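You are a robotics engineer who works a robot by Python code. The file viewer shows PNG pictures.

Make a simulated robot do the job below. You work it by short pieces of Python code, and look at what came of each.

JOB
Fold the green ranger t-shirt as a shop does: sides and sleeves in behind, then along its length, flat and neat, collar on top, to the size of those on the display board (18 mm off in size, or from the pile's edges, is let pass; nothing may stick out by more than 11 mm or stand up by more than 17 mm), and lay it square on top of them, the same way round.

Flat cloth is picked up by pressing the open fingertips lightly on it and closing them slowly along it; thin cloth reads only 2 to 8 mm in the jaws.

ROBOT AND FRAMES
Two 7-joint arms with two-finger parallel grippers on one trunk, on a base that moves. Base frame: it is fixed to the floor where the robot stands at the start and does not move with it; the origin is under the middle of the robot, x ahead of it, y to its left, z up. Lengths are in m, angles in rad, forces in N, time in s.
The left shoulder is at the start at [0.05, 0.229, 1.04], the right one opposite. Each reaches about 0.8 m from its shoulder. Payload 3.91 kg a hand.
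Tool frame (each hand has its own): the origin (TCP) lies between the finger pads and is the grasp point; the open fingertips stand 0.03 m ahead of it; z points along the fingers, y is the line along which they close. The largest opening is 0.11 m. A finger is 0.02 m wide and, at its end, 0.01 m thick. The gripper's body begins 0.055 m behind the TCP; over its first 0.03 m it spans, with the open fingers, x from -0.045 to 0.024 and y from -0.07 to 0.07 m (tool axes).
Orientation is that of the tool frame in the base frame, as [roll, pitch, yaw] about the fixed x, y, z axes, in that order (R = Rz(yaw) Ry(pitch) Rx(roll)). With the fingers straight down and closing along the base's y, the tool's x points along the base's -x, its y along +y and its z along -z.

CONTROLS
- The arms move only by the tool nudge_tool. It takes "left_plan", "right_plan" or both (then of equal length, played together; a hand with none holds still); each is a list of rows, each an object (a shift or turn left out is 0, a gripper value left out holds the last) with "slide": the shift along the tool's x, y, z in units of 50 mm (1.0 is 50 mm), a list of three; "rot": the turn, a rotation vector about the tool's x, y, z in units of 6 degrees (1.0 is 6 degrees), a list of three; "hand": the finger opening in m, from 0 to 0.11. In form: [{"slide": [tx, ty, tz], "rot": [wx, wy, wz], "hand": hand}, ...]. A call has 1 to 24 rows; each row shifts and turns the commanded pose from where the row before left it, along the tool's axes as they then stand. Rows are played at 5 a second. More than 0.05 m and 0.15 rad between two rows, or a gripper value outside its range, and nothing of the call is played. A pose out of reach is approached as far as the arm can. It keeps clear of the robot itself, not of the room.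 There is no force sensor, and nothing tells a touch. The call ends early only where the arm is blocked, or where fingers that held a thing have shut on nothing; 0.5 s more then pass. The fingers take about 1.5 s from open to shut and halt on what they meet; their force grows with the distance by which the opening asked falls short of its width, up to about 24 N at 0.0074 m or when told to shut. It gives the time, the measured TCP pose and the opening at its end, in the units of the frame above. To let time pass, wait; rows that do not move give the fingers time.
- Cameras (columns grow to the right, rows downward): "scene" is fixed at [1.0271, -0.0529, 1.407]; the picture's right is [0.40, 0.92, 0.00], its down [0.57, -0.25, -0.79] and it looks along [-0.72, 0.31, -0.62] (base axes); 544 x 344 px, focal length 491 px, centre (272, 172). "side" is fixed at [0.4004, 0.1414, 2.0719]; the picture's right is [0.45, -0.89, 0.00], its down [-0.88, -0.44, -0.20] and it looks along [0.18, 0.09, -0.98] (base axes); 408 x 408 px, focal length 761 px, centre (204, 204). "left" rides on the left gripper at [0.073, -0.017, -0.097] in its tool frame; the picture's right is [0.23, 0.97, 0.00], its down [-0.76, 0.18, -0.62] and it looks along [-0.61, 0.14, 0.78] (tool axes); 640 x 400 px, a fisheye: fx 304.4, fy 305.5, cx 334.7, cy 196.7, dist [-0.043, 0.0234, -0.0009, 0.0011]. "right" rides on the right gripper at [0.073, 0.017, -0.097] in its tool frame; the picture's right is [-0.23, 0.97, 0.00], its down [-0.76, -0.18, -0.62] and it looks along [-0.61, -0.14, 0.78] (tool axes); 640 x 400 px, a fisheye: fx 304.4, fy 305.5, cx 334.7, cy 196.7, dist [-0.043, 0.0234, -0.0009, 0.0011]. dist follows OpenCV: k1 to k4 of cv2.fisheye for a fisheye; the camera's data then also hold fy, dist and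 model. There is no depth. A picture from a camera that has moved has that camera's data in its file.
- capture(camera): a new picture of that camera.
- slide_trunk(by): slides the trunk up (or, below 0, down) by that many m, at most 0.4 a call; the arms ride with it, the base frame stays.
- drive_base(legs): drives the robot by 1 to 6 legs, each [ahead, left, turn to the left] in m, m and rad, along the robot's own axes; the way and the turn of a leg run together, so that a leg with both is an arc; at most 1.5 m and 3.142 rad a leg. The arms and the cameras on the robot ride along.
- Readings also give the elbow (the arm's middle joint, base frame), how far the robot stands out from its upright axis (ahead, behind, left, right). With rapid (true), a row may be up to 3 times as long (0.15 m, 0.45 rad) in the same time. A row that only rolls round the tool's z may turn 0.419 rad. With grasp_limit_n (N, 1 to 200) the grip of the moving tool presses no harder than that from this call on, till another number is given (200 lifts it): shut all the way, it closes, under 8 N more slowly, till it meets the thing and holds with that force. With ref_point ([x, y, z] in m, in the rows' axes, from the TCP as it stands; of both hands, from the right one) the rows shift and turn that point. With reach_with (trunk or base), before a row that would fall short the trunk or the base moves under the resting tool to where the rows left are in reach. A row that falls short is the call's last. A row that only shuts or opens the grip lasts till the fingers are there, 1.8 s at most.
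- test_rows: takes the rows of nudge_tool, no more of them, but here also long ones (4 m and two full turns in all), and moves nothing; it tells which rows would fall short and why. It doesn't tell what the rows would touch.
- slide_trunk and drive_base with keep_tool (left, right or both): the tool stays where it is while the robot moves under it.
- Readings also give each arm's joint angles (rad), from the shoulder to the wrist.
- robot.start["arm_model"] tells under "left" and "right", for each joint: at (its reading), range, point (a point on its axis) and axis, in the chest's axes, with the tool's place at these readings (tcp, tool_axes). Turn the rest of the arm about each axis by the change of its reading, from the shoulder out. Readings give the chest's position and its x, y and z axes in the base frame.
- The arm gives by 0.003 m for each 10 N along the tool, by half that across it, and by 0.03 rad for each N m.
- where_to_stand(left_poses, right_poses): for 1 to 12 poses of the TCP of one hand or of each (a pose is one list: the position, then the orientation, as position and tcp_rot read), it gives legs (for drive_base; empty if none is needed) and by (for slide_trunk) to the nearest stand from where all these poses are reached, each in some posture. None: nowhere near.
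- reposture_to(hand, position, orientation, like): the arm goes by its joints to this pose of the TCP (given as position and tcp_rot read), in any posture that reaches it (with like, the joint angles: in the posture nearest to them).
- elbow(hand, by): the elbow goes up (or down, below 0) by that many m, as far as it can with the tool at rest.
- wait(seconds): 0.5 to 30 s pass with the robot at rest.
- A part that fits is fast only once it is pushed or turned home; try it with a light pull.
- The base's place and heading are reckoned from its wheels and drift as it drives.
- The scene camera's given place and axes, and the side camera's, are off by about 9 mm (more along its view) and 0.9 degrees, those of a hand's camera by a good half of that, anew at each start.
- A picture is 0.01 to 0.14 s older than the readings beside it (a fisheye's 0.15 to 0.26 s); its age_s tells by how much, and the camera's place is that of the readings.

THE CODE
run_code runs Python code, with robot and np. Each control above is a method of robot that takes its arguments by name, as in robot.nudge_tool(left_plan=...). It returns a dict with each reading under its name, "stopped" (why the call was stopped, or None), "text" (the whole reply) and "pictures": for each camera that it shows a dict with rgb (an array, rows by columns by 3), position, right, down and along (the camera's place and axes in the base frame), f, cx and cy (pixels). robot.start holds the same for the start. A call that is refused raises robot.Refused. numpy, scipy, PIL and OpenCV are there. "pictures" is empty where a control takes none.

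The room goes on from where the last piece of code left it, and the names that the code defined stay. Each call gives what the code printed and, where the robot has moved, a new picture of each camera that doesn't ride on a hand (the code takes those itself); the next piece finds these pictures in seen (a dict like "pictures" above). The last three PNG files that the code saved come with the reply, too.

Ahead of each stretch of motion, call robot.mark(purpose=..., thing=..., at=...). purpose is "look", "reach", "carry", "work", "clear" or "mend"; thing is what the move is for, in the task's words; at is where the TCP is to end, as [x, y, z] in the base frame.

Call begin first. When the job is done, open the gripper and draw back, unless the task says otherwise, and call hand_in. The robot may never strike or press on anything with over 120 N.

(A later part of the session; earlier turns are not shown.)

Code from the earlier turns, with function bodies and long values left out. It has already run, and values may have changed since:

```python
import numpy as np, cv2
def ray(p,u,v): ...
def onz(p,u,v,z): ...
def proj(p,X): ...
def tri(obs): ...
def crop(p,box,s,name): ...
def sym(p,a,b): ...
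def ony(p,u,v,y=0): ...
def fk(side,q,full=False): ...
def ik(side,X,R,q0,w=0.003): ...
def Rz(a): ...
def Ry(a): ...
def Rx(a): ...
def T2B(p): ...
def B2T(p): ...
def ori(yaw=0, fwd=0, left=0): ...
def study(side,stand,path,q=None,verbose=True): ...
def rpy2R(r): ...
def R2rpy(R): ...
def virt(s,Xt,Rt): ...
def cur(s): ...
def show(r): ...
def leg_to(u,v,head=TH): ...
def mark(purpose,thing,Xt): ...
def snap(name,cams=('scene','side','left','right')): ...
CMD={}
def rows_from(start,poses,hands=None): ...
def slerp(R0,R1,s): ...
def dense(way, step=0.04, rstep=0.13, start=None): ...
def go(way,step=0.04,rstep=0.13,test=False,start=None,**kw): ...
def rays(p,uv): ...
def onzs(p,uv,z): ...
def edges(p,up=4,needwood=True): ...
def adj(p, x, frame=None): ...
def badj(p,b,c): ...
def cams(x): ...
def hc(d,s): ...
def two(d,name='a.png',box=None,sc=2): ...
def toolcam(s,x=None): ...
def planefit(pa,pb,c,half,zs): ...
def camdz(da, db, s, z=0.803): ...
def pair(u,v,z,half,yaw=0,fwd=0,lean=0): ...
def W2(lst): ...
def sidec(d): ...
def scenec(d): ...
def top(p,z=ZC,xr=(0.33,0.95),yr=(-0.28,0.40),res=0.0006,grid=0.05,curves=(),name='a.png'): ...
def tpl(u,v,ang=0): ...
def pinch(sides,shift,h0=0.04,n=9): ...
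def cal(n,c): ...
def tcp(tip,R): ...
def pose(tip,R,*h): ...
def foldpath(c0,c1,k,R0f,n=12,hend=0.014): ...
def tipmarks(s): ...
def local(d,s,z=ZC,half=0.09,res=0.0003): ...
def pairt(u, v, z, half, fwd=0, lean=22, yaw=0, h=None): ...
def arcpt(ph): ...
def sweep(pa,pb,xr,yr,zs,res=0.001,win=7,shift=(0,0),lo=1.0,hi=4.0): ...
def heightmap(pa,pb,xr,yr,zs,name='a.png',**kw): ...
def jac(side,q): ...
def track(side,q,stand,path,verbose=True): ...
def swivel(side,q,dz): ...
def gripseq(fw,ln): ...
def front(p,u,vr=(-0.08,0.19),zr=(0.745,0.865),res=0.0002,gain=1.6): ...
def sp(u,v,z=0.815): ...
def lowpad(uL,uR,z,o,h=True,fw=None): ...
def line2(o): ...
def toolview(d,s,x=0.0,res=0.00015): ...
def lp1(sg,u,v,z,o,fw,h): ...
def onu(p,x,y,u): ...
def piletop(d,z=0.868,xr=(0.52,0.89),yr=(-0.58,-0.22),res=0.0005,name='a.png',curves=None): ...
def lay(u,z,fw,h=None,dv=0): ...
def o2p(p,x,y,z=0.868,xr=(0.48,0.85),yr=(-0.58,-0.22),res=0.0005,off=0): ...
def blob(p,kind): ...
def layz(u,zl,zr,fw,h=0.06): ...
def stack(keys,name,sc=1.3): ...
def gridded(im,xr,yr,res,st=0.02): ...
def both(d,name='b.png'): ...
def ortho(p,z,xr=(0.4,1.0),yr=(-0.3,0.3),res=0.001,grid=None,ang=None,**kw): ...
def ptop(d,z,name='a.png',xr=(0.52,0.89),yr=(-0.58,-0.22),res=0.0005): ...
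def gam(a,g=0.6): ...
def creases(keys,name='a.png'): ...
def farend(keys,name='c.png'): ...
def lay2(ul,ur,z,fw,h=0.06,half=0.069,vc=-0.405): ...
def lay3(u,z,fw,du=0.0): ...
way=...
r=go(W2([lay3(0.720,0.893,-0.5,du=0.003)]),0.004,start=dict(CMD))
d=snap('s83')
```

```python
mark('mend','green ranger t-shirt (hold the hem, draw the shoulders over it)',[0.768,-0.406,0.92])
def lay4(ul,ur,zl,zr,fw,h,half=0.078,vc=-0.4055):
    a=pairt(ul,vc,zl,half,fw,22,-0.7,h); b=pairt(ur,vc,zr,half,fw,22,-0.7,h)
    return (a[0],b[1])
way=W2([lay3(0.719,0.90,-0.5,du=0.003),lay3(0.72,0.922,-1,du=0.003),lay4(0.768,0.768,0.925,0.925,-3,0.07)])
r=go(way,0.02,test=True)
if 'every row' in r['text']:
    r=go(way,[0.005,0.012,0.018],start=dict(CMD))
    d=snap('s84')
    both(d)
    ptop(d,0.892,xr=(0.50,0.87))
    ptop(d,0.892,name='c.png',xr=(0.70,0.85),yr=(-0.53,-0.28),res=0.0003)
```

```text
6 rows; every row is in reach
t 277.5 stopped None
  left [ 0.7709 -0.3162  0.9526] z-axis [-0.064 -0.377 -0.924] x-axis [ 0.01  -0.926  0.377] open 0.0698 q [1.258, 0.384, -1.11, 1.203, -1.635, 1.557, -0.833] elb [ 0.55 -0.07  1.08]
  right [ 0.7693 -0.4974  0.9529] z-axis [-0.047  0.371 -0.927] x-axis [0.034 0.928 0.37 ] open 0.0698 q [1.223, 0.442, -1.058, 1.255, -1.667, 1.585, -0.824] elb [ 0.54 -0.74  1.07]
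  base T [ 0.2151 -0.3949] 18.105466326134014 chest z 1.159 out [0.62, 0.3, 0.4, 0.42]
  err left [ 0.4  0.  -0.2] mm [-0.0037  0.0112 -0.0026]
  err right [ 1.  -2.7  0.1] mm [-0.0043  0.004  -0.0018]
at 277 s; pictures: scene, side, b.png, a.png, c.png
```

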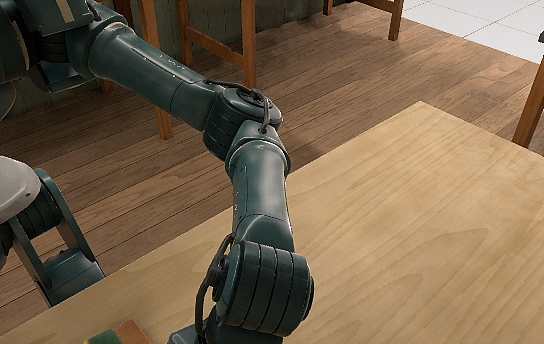

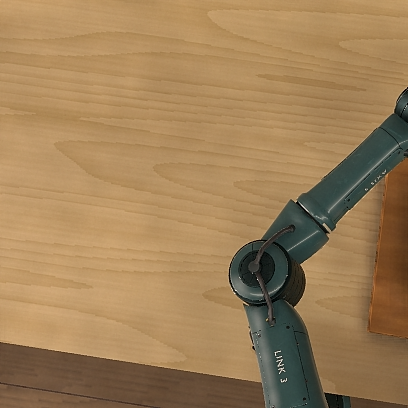

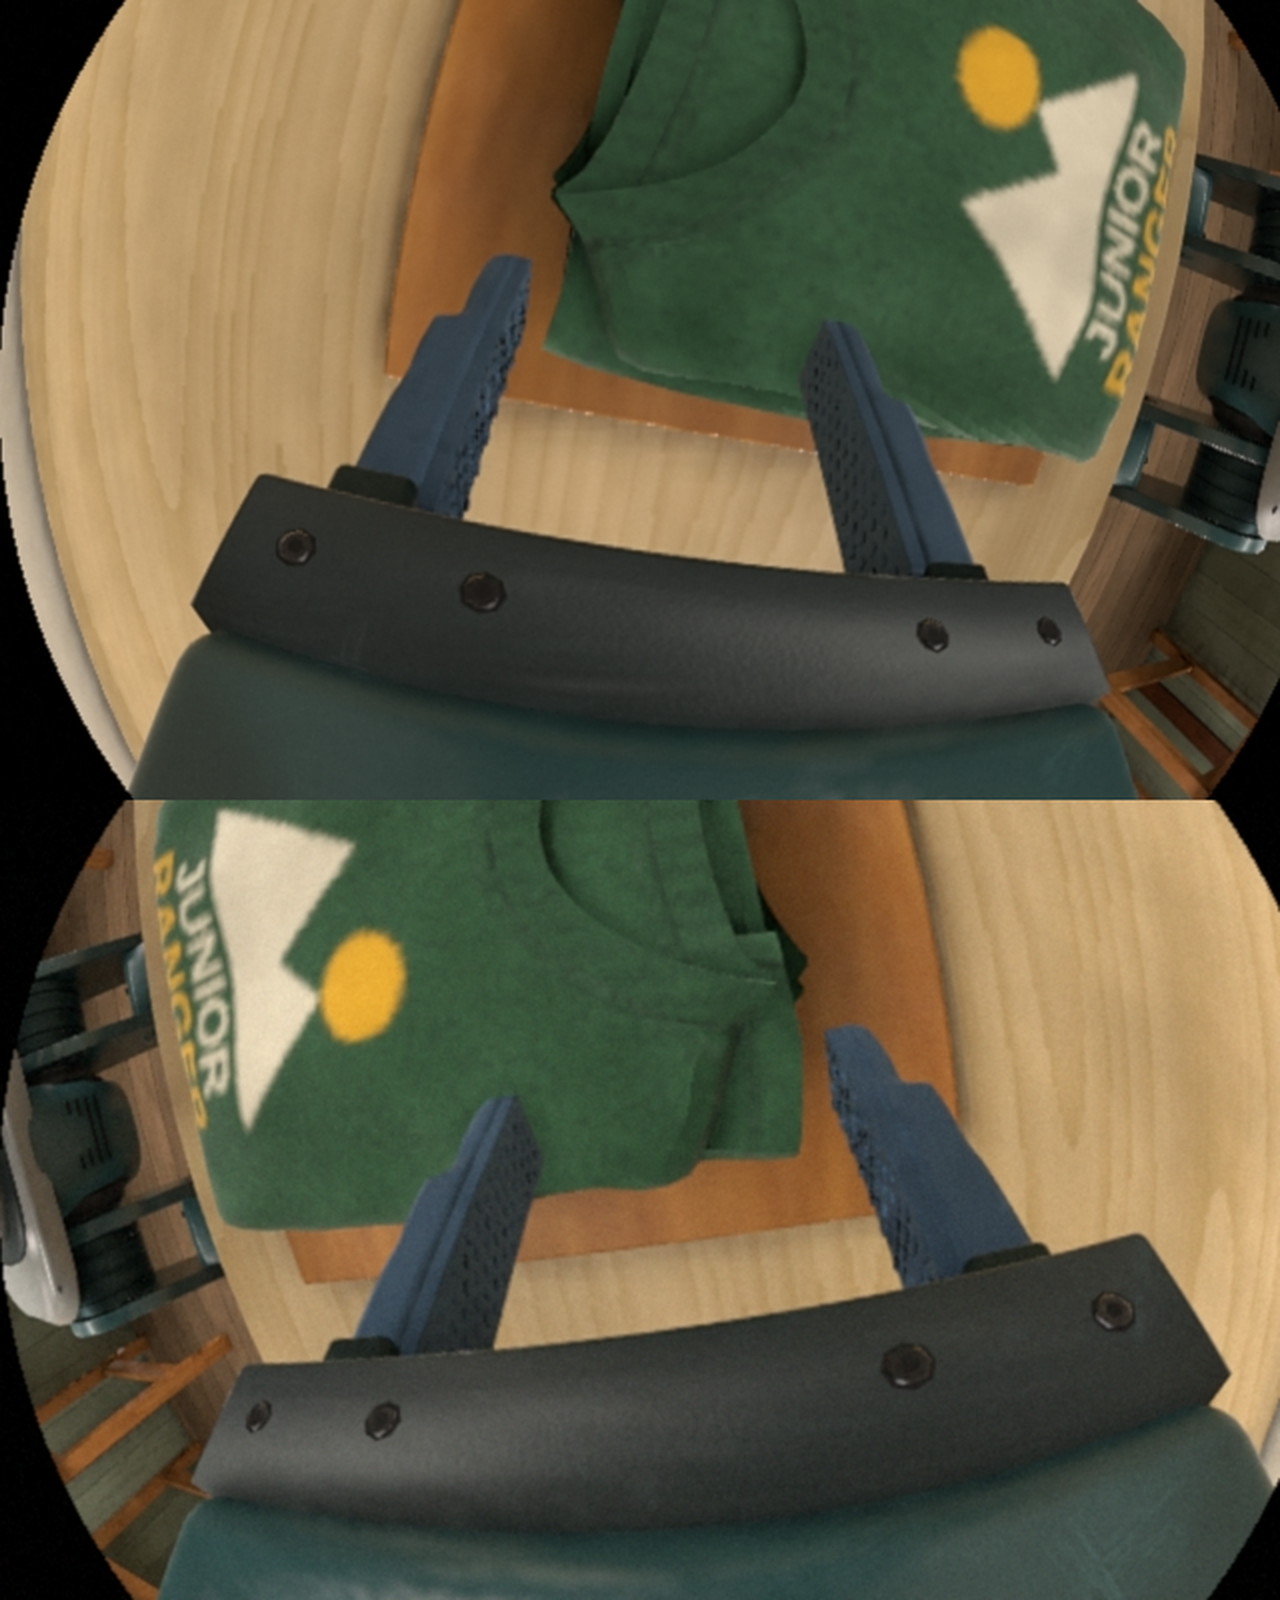

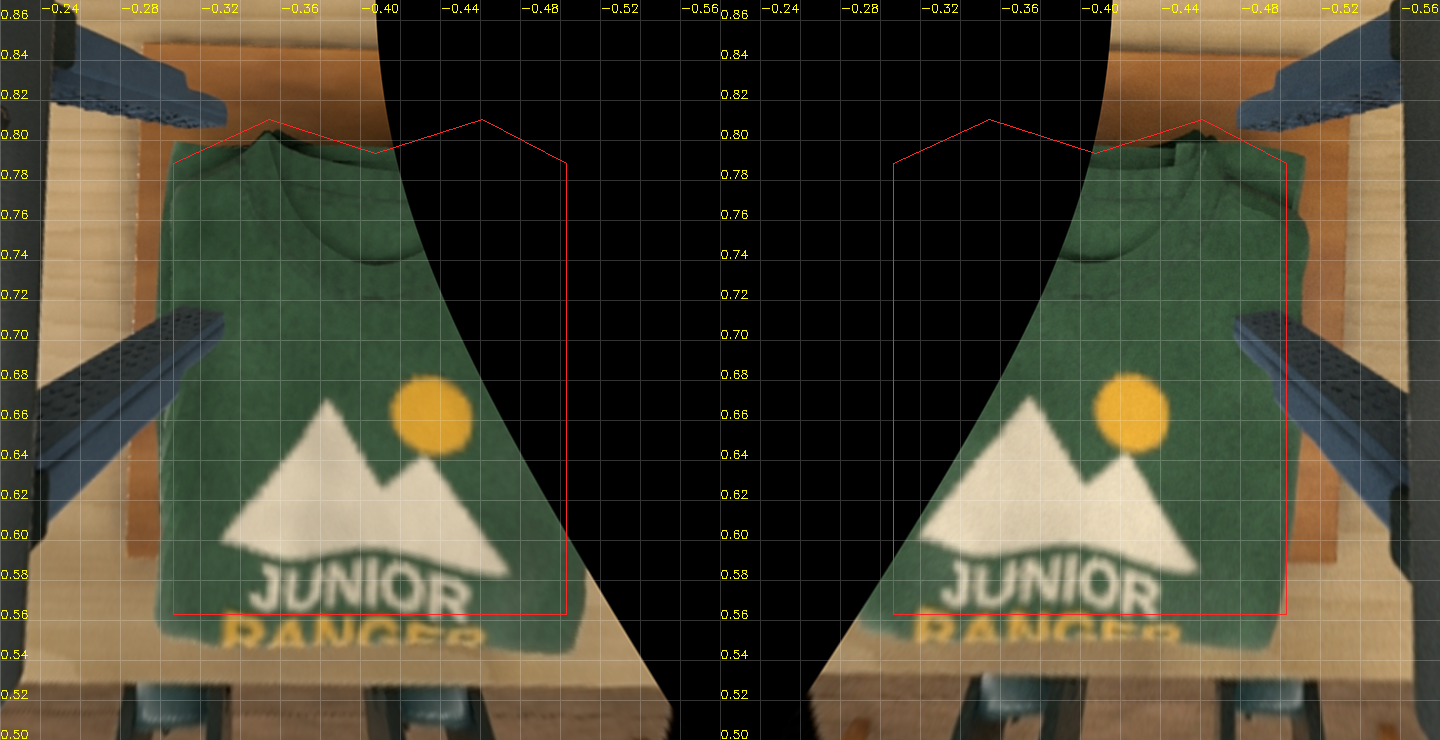

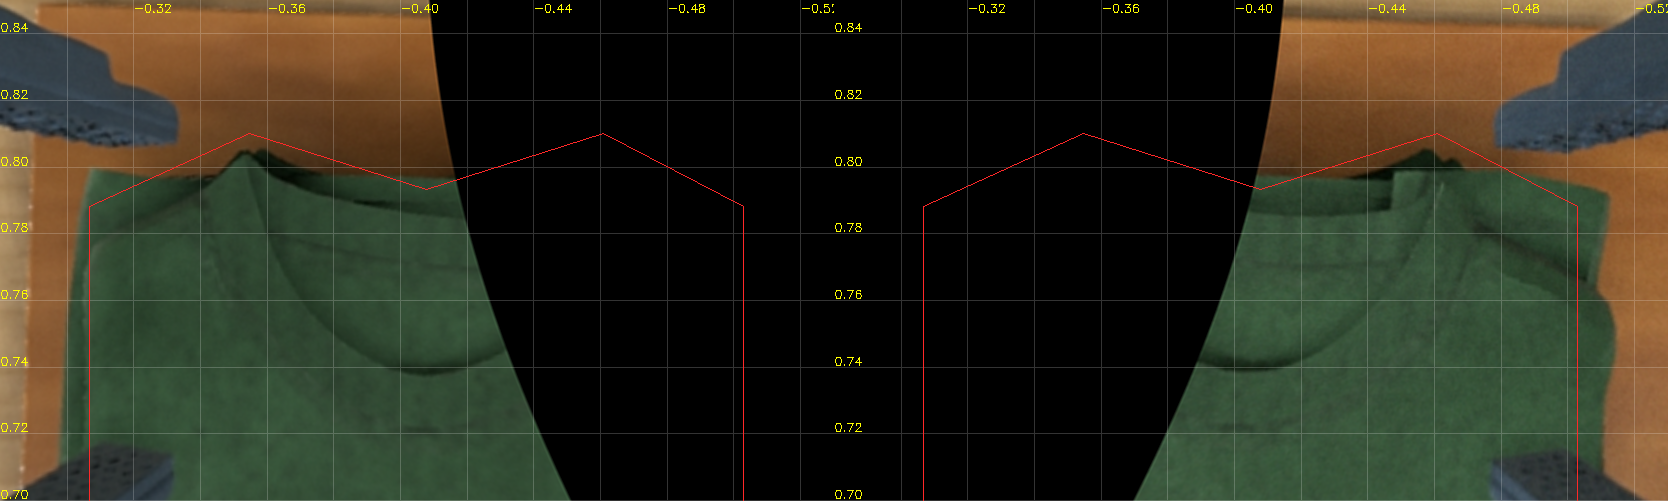

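```python
r=go(W2([lay4(0.7645,0.7645,0.905,0.905,-3,0.07),lay4(0.7645,0.7645,0.8912,0.8912,-3,0.07)]),[0.01,0.004])
print(r['chest axes'][0][2])
d=snap('s85')
both(d)
ptop(d,0.892,name='c.png',xr=(0.68,0.85),yr=(-0.53,-0.28),res=0.0003)
```

```text
t 279.2 stopped None
  left [ 0.7672 -0.3168  0.9194] z-axis [-0.045 -0.371 -0.928] x-axis [ 0.004 -0.929  0.371] open 0.0698 q [1.203, 0.396, -1.136, 1.225, -1.676, 1.491, -0.843] elb [ 0.54 -0.06  1.06]
  right [ 0.765  -0.4945  0.9191] z-axis [-0.039  0.378 -0.925] x-axis [0.032 0.926 0.376] open 0.0698 q [1.162, 0.449, -1.077, 1.267, -1.695, 1.517, -0.838] elb [ 0.53 -0.74  1.05]
  base T [ 0.2151 -0.3949] 18.105466326134014 chest z 1.159 out [0.62, 0.3, 0.4, 0.42]
  err left [ 0.2 -0.6  0.4] mm [ 0.0035 -0.0091 -0.0014]
  err right [0.1 0.2 0.1] mm [ 0.0025 -0.0037 -0.0028]
0.0002
at 279 s; pictures: scene, side, b.png, c.png
```

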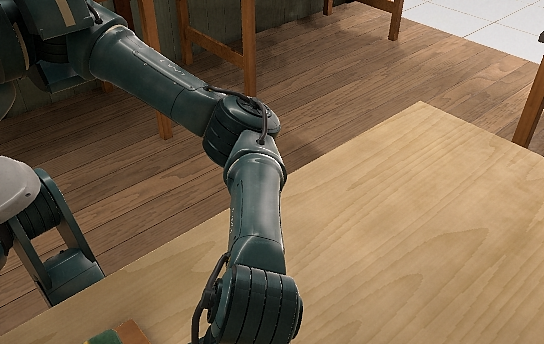

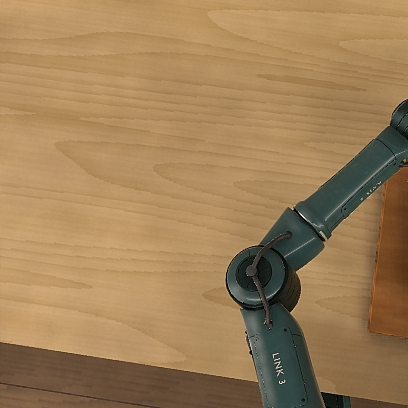

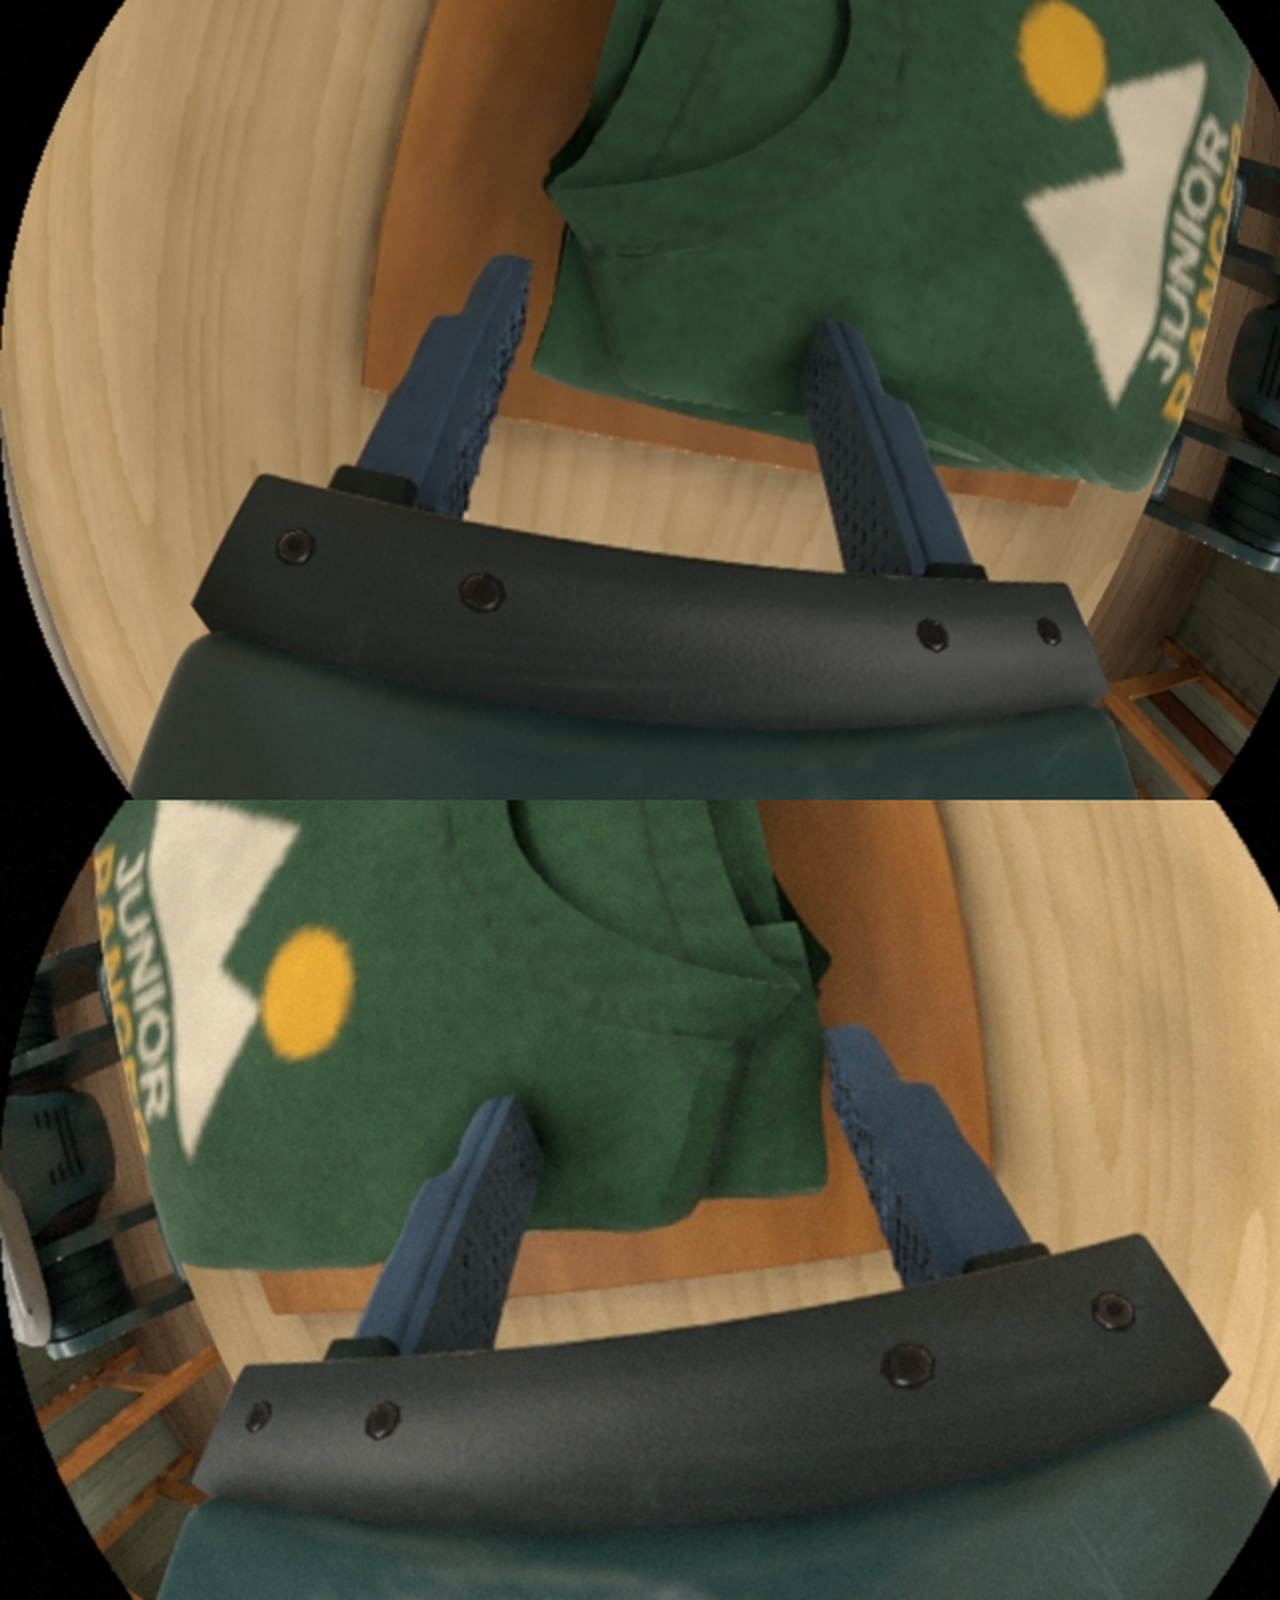

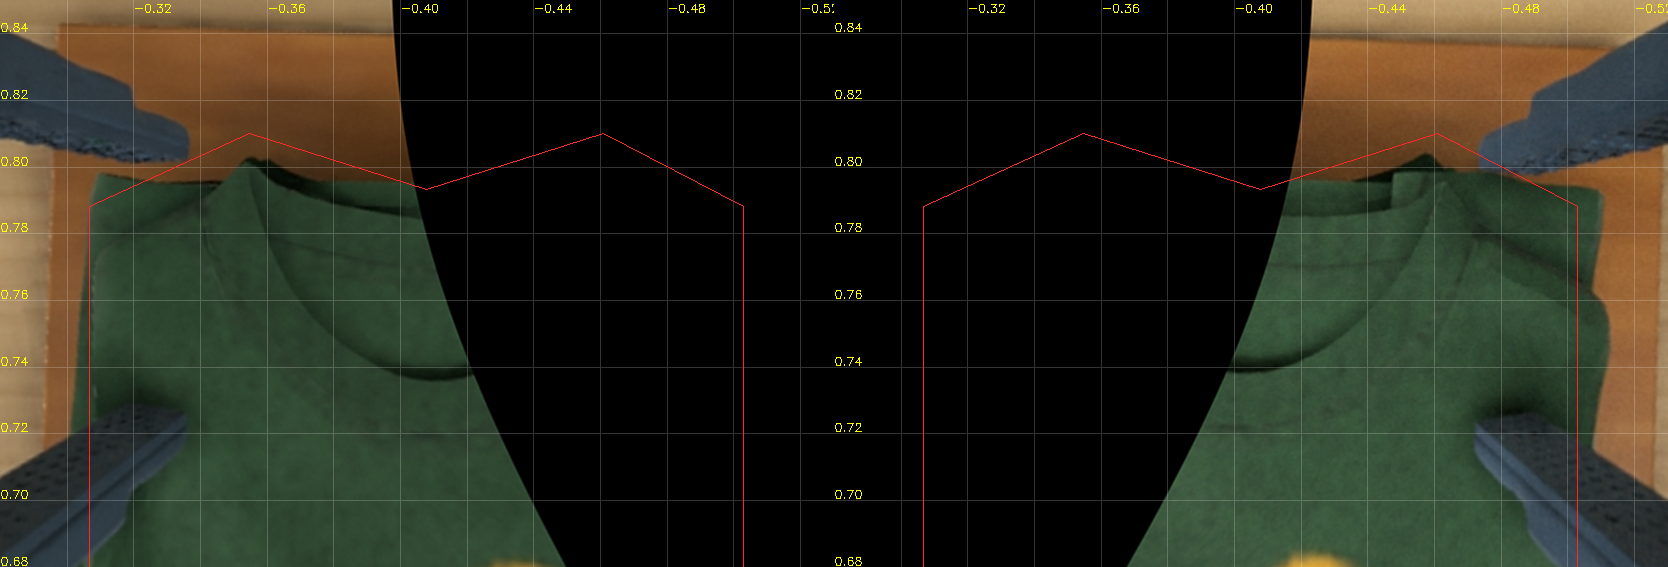

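```python
def jaw(farL,hL,farR,hR,fw=-6,zn=0.8930,znR=None):
    out=[]
    for i,(far,h) in enumerate(((farL,hL),(farR,hR))):
        z0=zn if (i==0 or znR is None) else znR
        zc=z0-(h/2+0.005)*np.sin(np.radians(-fw))
        out.append(pairt(far-h/2,-0.4055,zc,0.078,fw,22,-0.7,h)[i])
    return tuple(out)
lst=[jaw(0.7995,0.07,0.7995,0.07,-4.5),jaw(0.7995,0.07,0.7995,0.07)]
for k in range(1,5):
    lst.append(jaw(0.7995-0.001*k,0.07-0.003*k,0.7995-0.0005*k,0.07-0.0035*k))
lst.append(lst[-1])
r=go(W2(lst),0.01,start=dict(CMD))
print(r['chest axes'][0][2])
d=snap('s86')
both(d)
ptop(d,0.892,xr=(0.50,0.87))
ptop(d,0.892,name='c.png',xr=(0.68,0.85),yr=(-0.53,-0.28),res=0.0003)
```

```text
t 280.7 stopped None
  left [ 0.7706 -0.3166  0.9171] z-axis [-0.103 -0.371 -0.923] x-axis [ 0.031 -0.929  0.37 ] open 0.0576 q [1.218, 0.356, -1.134, 1.129, -1.641, 1.532, -0.873] elb [ 0.55 -0.07  1.06]
  right [ 0.7708 -0.4945  0.9172] z-axis [-0.094  0.374 -0.922] x-axis [0.054 0.927 0.371] open 0.0554 q [1.185, 0.403, -1.08, 1.162, -1.665, 1.557, -0.874] elb [ 0.54 -0.73  1.06]
  base T [ 0.2151 -0.3949] 18.105466326134014 chest z 1.159 out [0.63, 0.3, 0.39, 0.41]
  err left [ 0.1 -0.3 -0. ] mm [0.0027 0.0026 0.0019]
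  err right [-0.5  0.2 -0. ] mm [-0.0016  0.0026 -0.0023]
0.0005
at 281 s; pictures: scene, side, b.png, a.png, c.png
```

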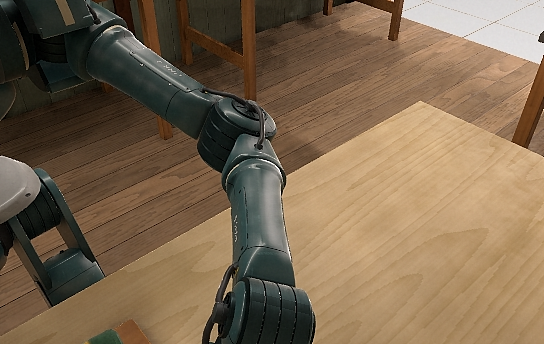

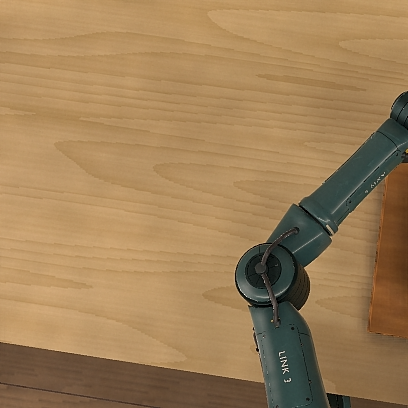

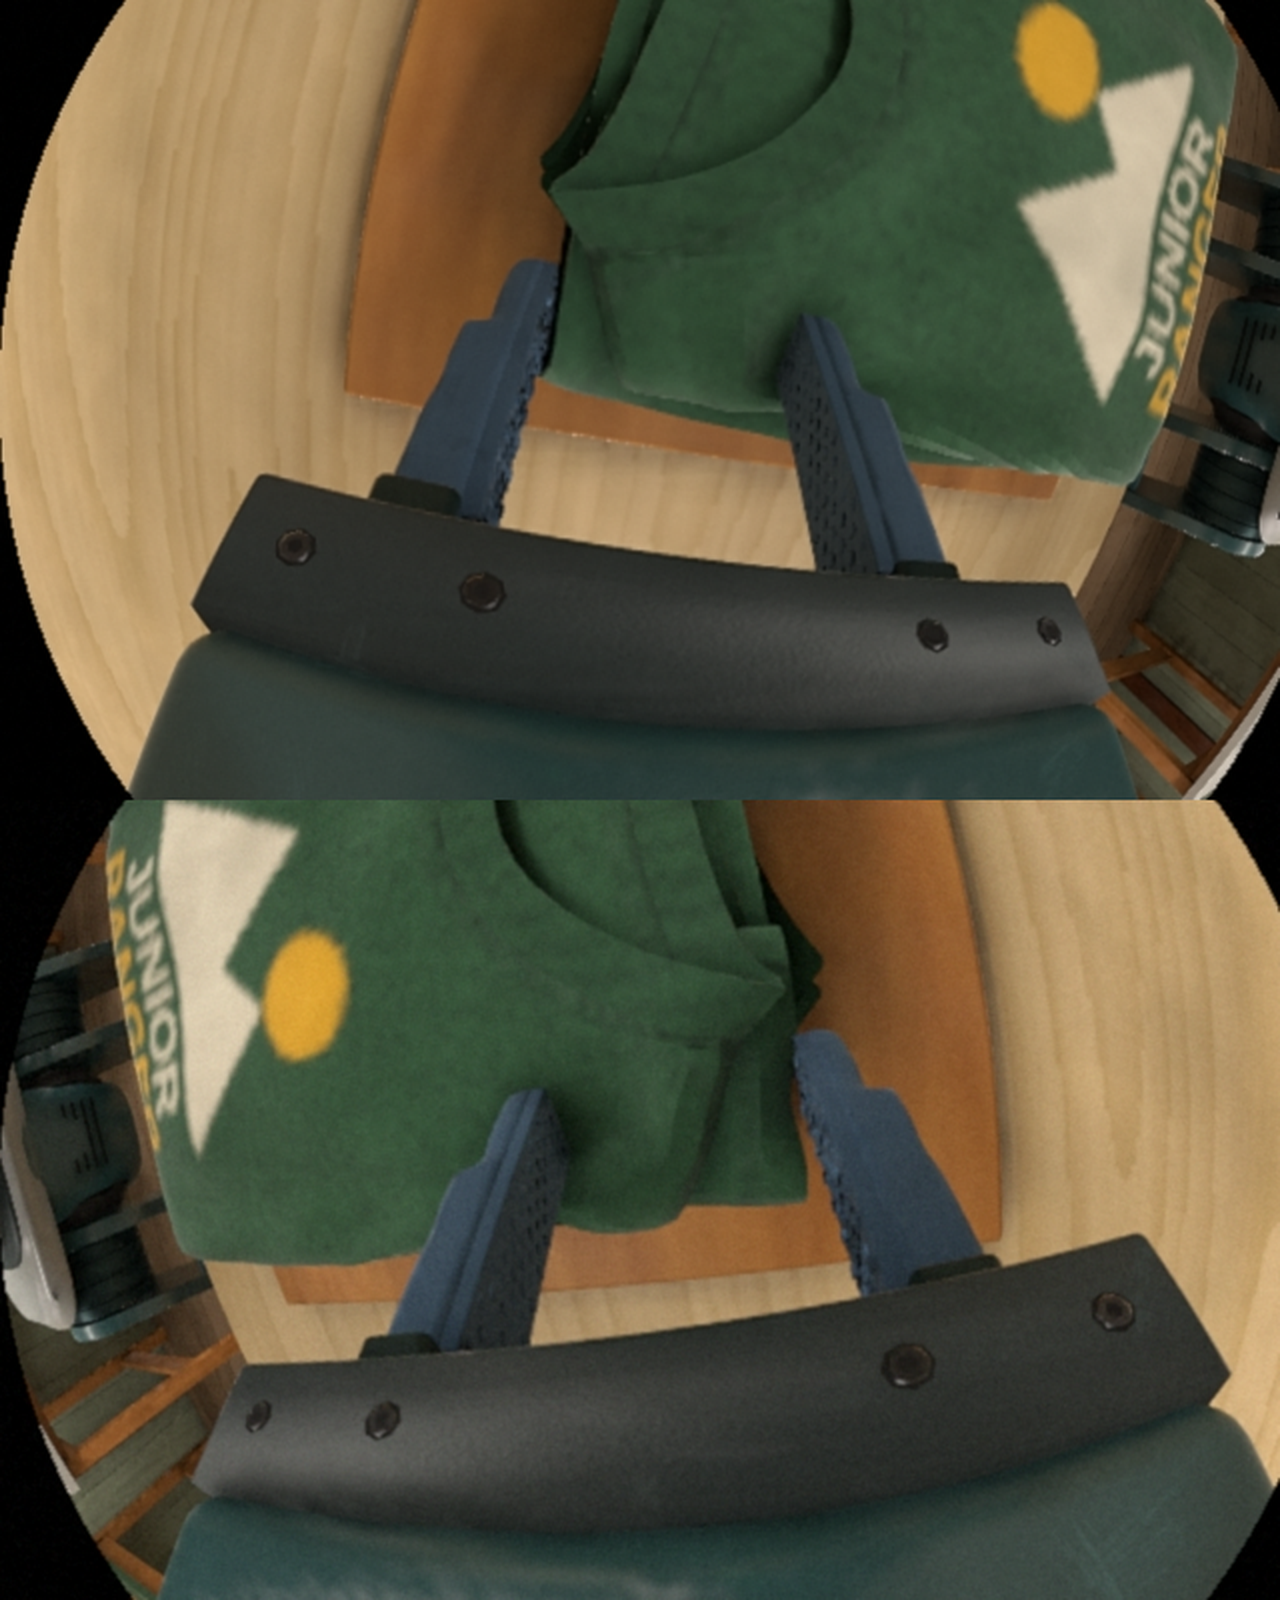

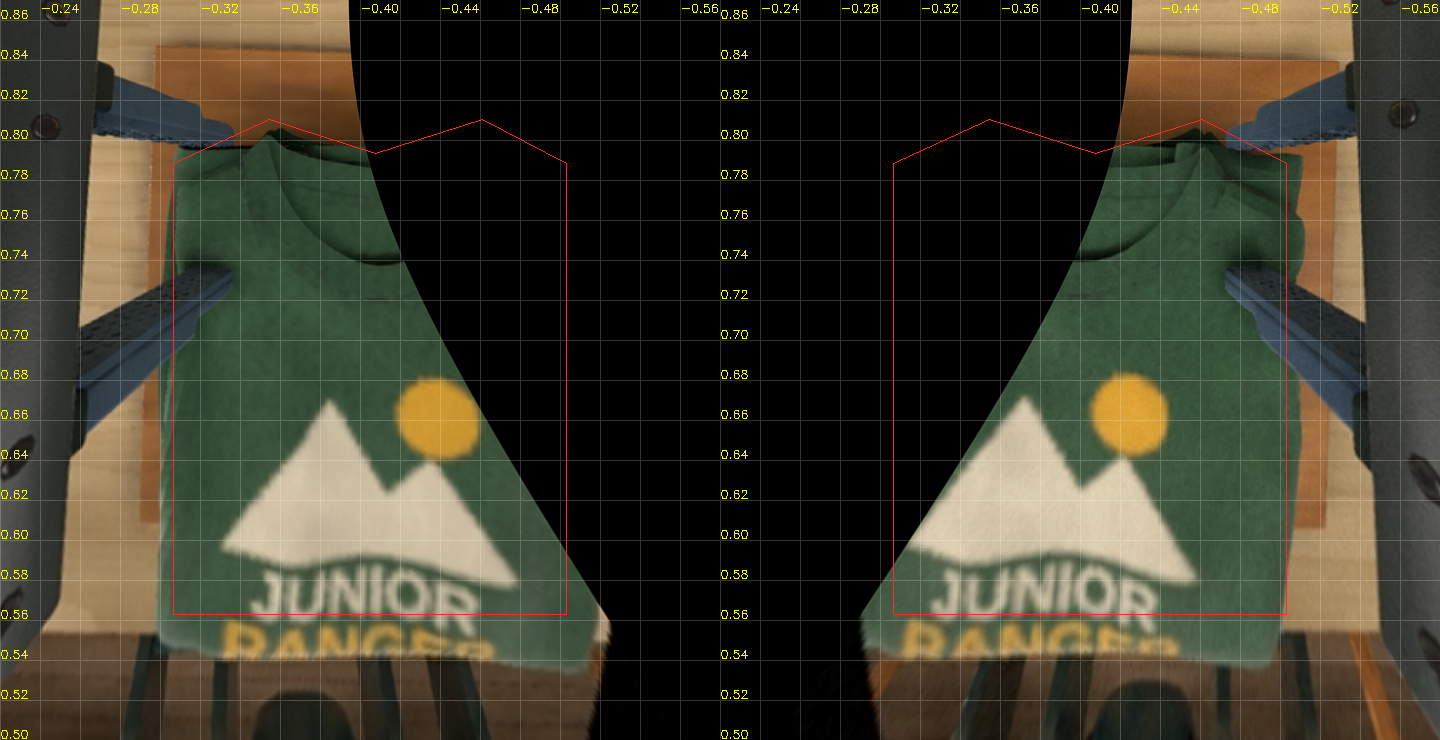

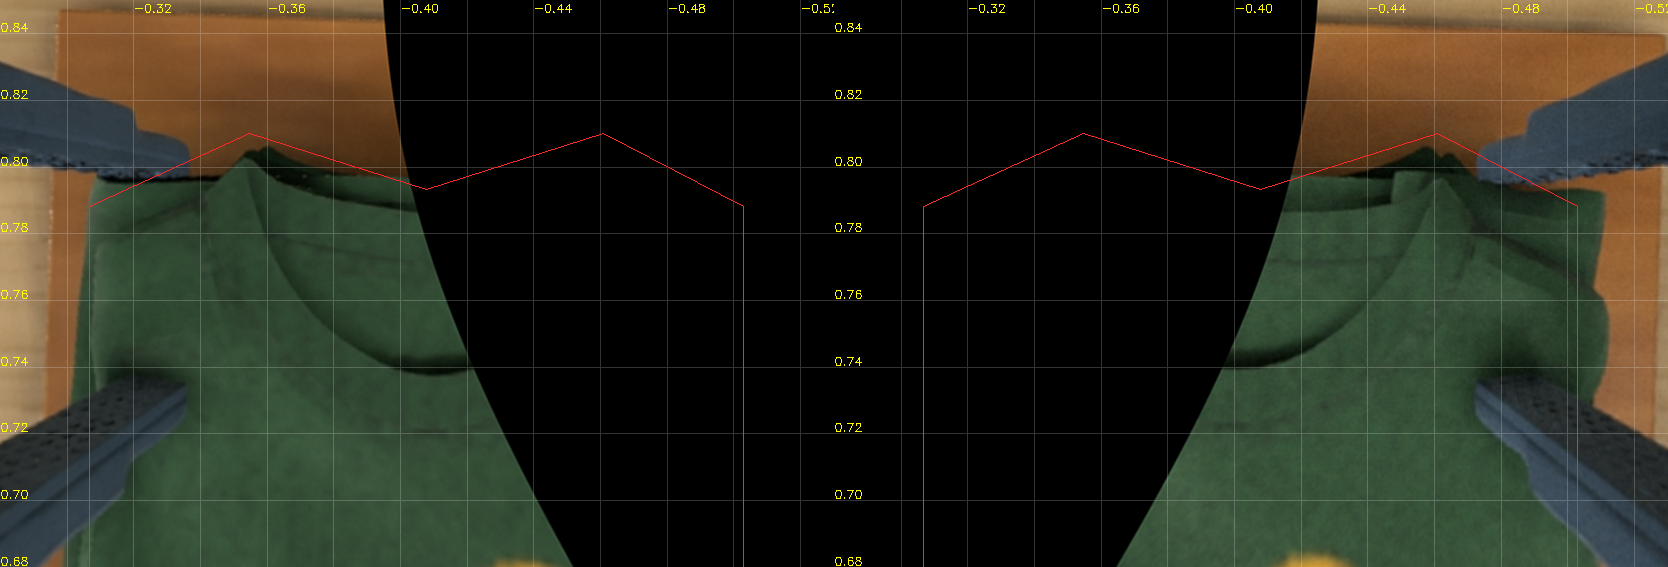

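```python
lst=[jaw(0.7955,0.058,0.7975,0.056,-5,zn=0.8903)]
for k in range(1,4):
    lst.append(jaw(0.7955+0.0004*k,0.058-0.003*k,0.7975+0.0004*k,0.056-0.003*k,-5,zn=0.8903))
lst.append(lst[-1])
r=go(W2(lst),0.01,start=dict(CMD))
print(r['chest axes'][0][2])
d=snap('s87')
both(d)
ptop(d,0.892,xr=(0.50,0.87))
ptop(d,0.892,name='c.png',xr=(0.68,0.85),yr=(-0.53,-0.28),res=0.0003)
```

```text
t 281.9 stopped None
  left [ 0.7755 -0.3166  0.9172] z-axis [-0.085 -0.373 -0.924] x-axis [ 0.023 -0.928  0.373] open 0.049 q [1.22, 0.353, -1.136, 1.117, -1.648, 1.518, -0.888] elb [ 0.55 -0.08  1.06]
  right [ 0.7762 -0.4947  0.9158] z-axis [-0.08   0.375 -0.924] x-axis [0.043 0.927 0.373] open 0.0468 q [1.189, 0.396, -1.082, 1.143, -1.674, 1.543, -0.894] elb [ 0.54 -0.73  1.06]
  base T [ 0.2151 -0.3949] 18.105466326134014 chest z 1.159 out [0.63, 0.3, 0.39, 0.41]
  err left [-0.2 -0.3  1.8] mm [0.0004 0.0005 0.0017]
  err right [-0.3  0.   0.3] mm [-0.0003  0.0033  0.002 ]
0.0009
at 282 s; pictures: scene, side, b.png, a.png, c.png
```

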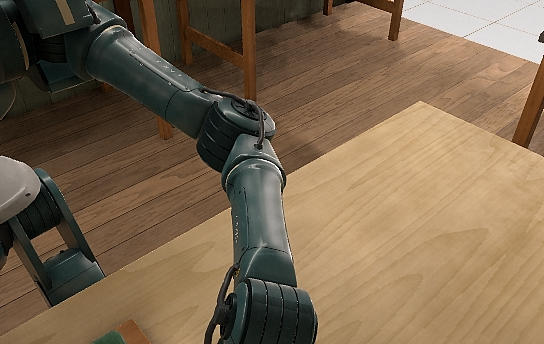

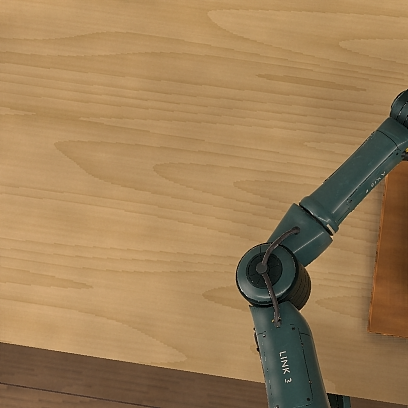

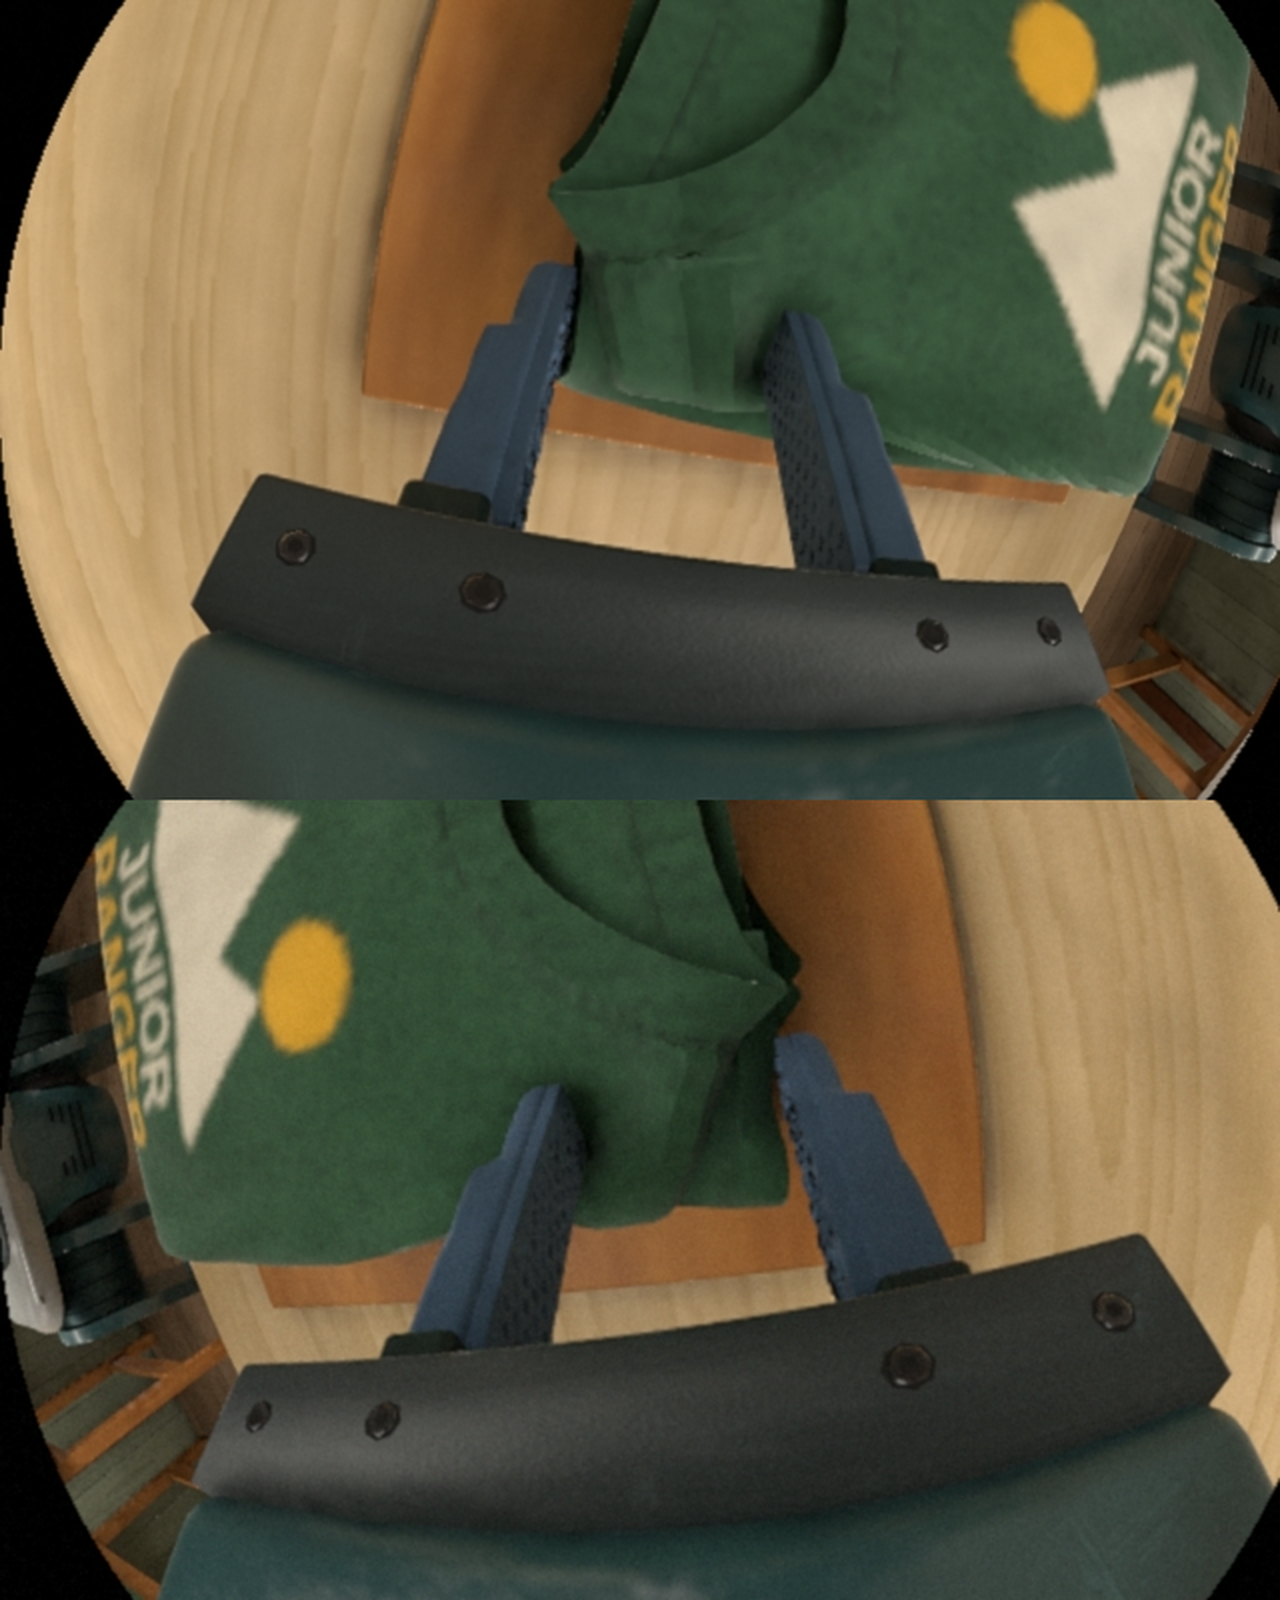

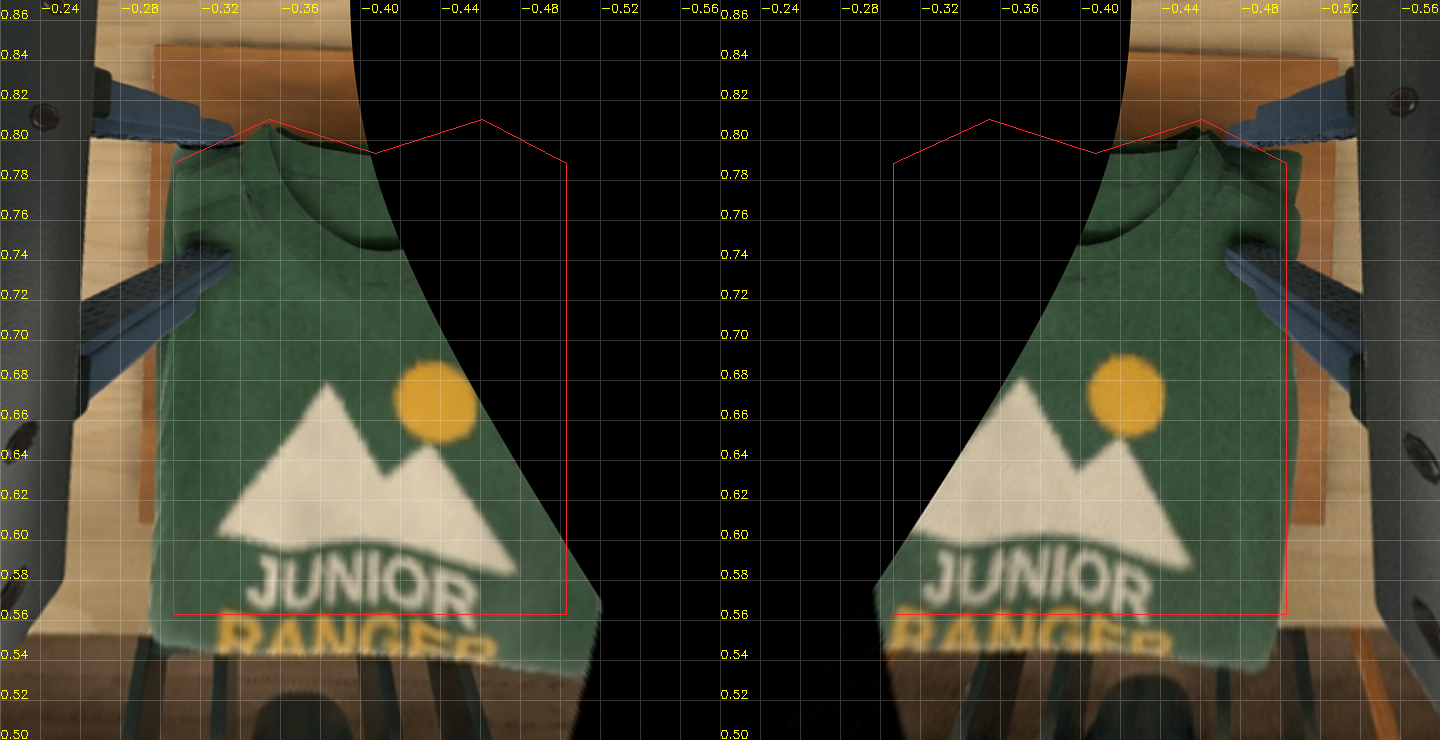

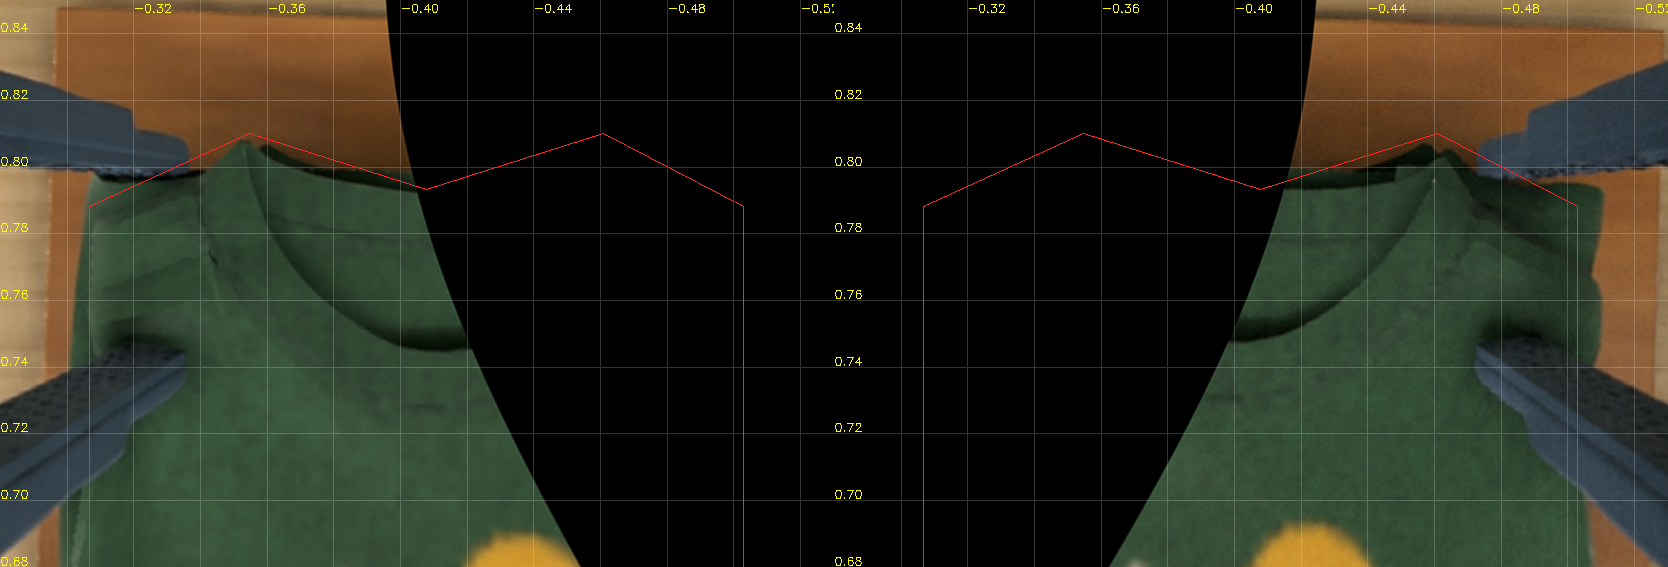

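```python
lst=[]
for k in range(1,4):
    lst.append(jaw(0.7967+0.0004*k,0.049-(0.0 if k<2 else 0.004),0.7987+0.0003*k,0.047-0.0033*k,-5,zn=0.8903,znR=0.8893))
lst.append(lst[-1])
r=go(W2(lst),0.01,start=dict(CMD))
print(r['chest axes'][0][2])
d=snap('s88')
both(d)
ptop(d,0.90,xr=(0.50,0.87))
ptop(d,0.892,name='c.png',xr=(0.68,0.85),yr=(-0.53,-0.28),res=0.0003)
```

```text
t 282.8 stopped None
  left [ 0.7785 -0.3168  0.9173] z-axis [-0.084 -0.369 -0.926] x-axis [ 0.021 -0.93   0.368] open 0.0446 q [1.227, 0.344, -1.138, 1.1, -1.651, 1.52, -0.895] elb [ 0.55 -0.08  1.07]
  right [ 0.782  -0.4951  0.916 ] z-axis [-0.077  0.382 -0.921] x-axis [0.043 0.924 0.379] open 0.0356 q [1.196, 0.384, -1.08, 1.108, -1.67, 1.539, -0.918] elb [ 0.54 -0.72  1.06]
  base T [ 0.2151 -0.3949] 18.105466326134014 chest z 1.159 out [0.63, 0.3, 0.39, 0.4]
  err left [-0.4 -0.5  1.7] mm [ 0.0055 -0.0013  0.0005]
  err right [-0.4 -0.4  1. ] mm [0.0066 0.0002 0.0009]
0.0008
at 283 s; pictures: scene, side, b.png, a.png, c.png
```

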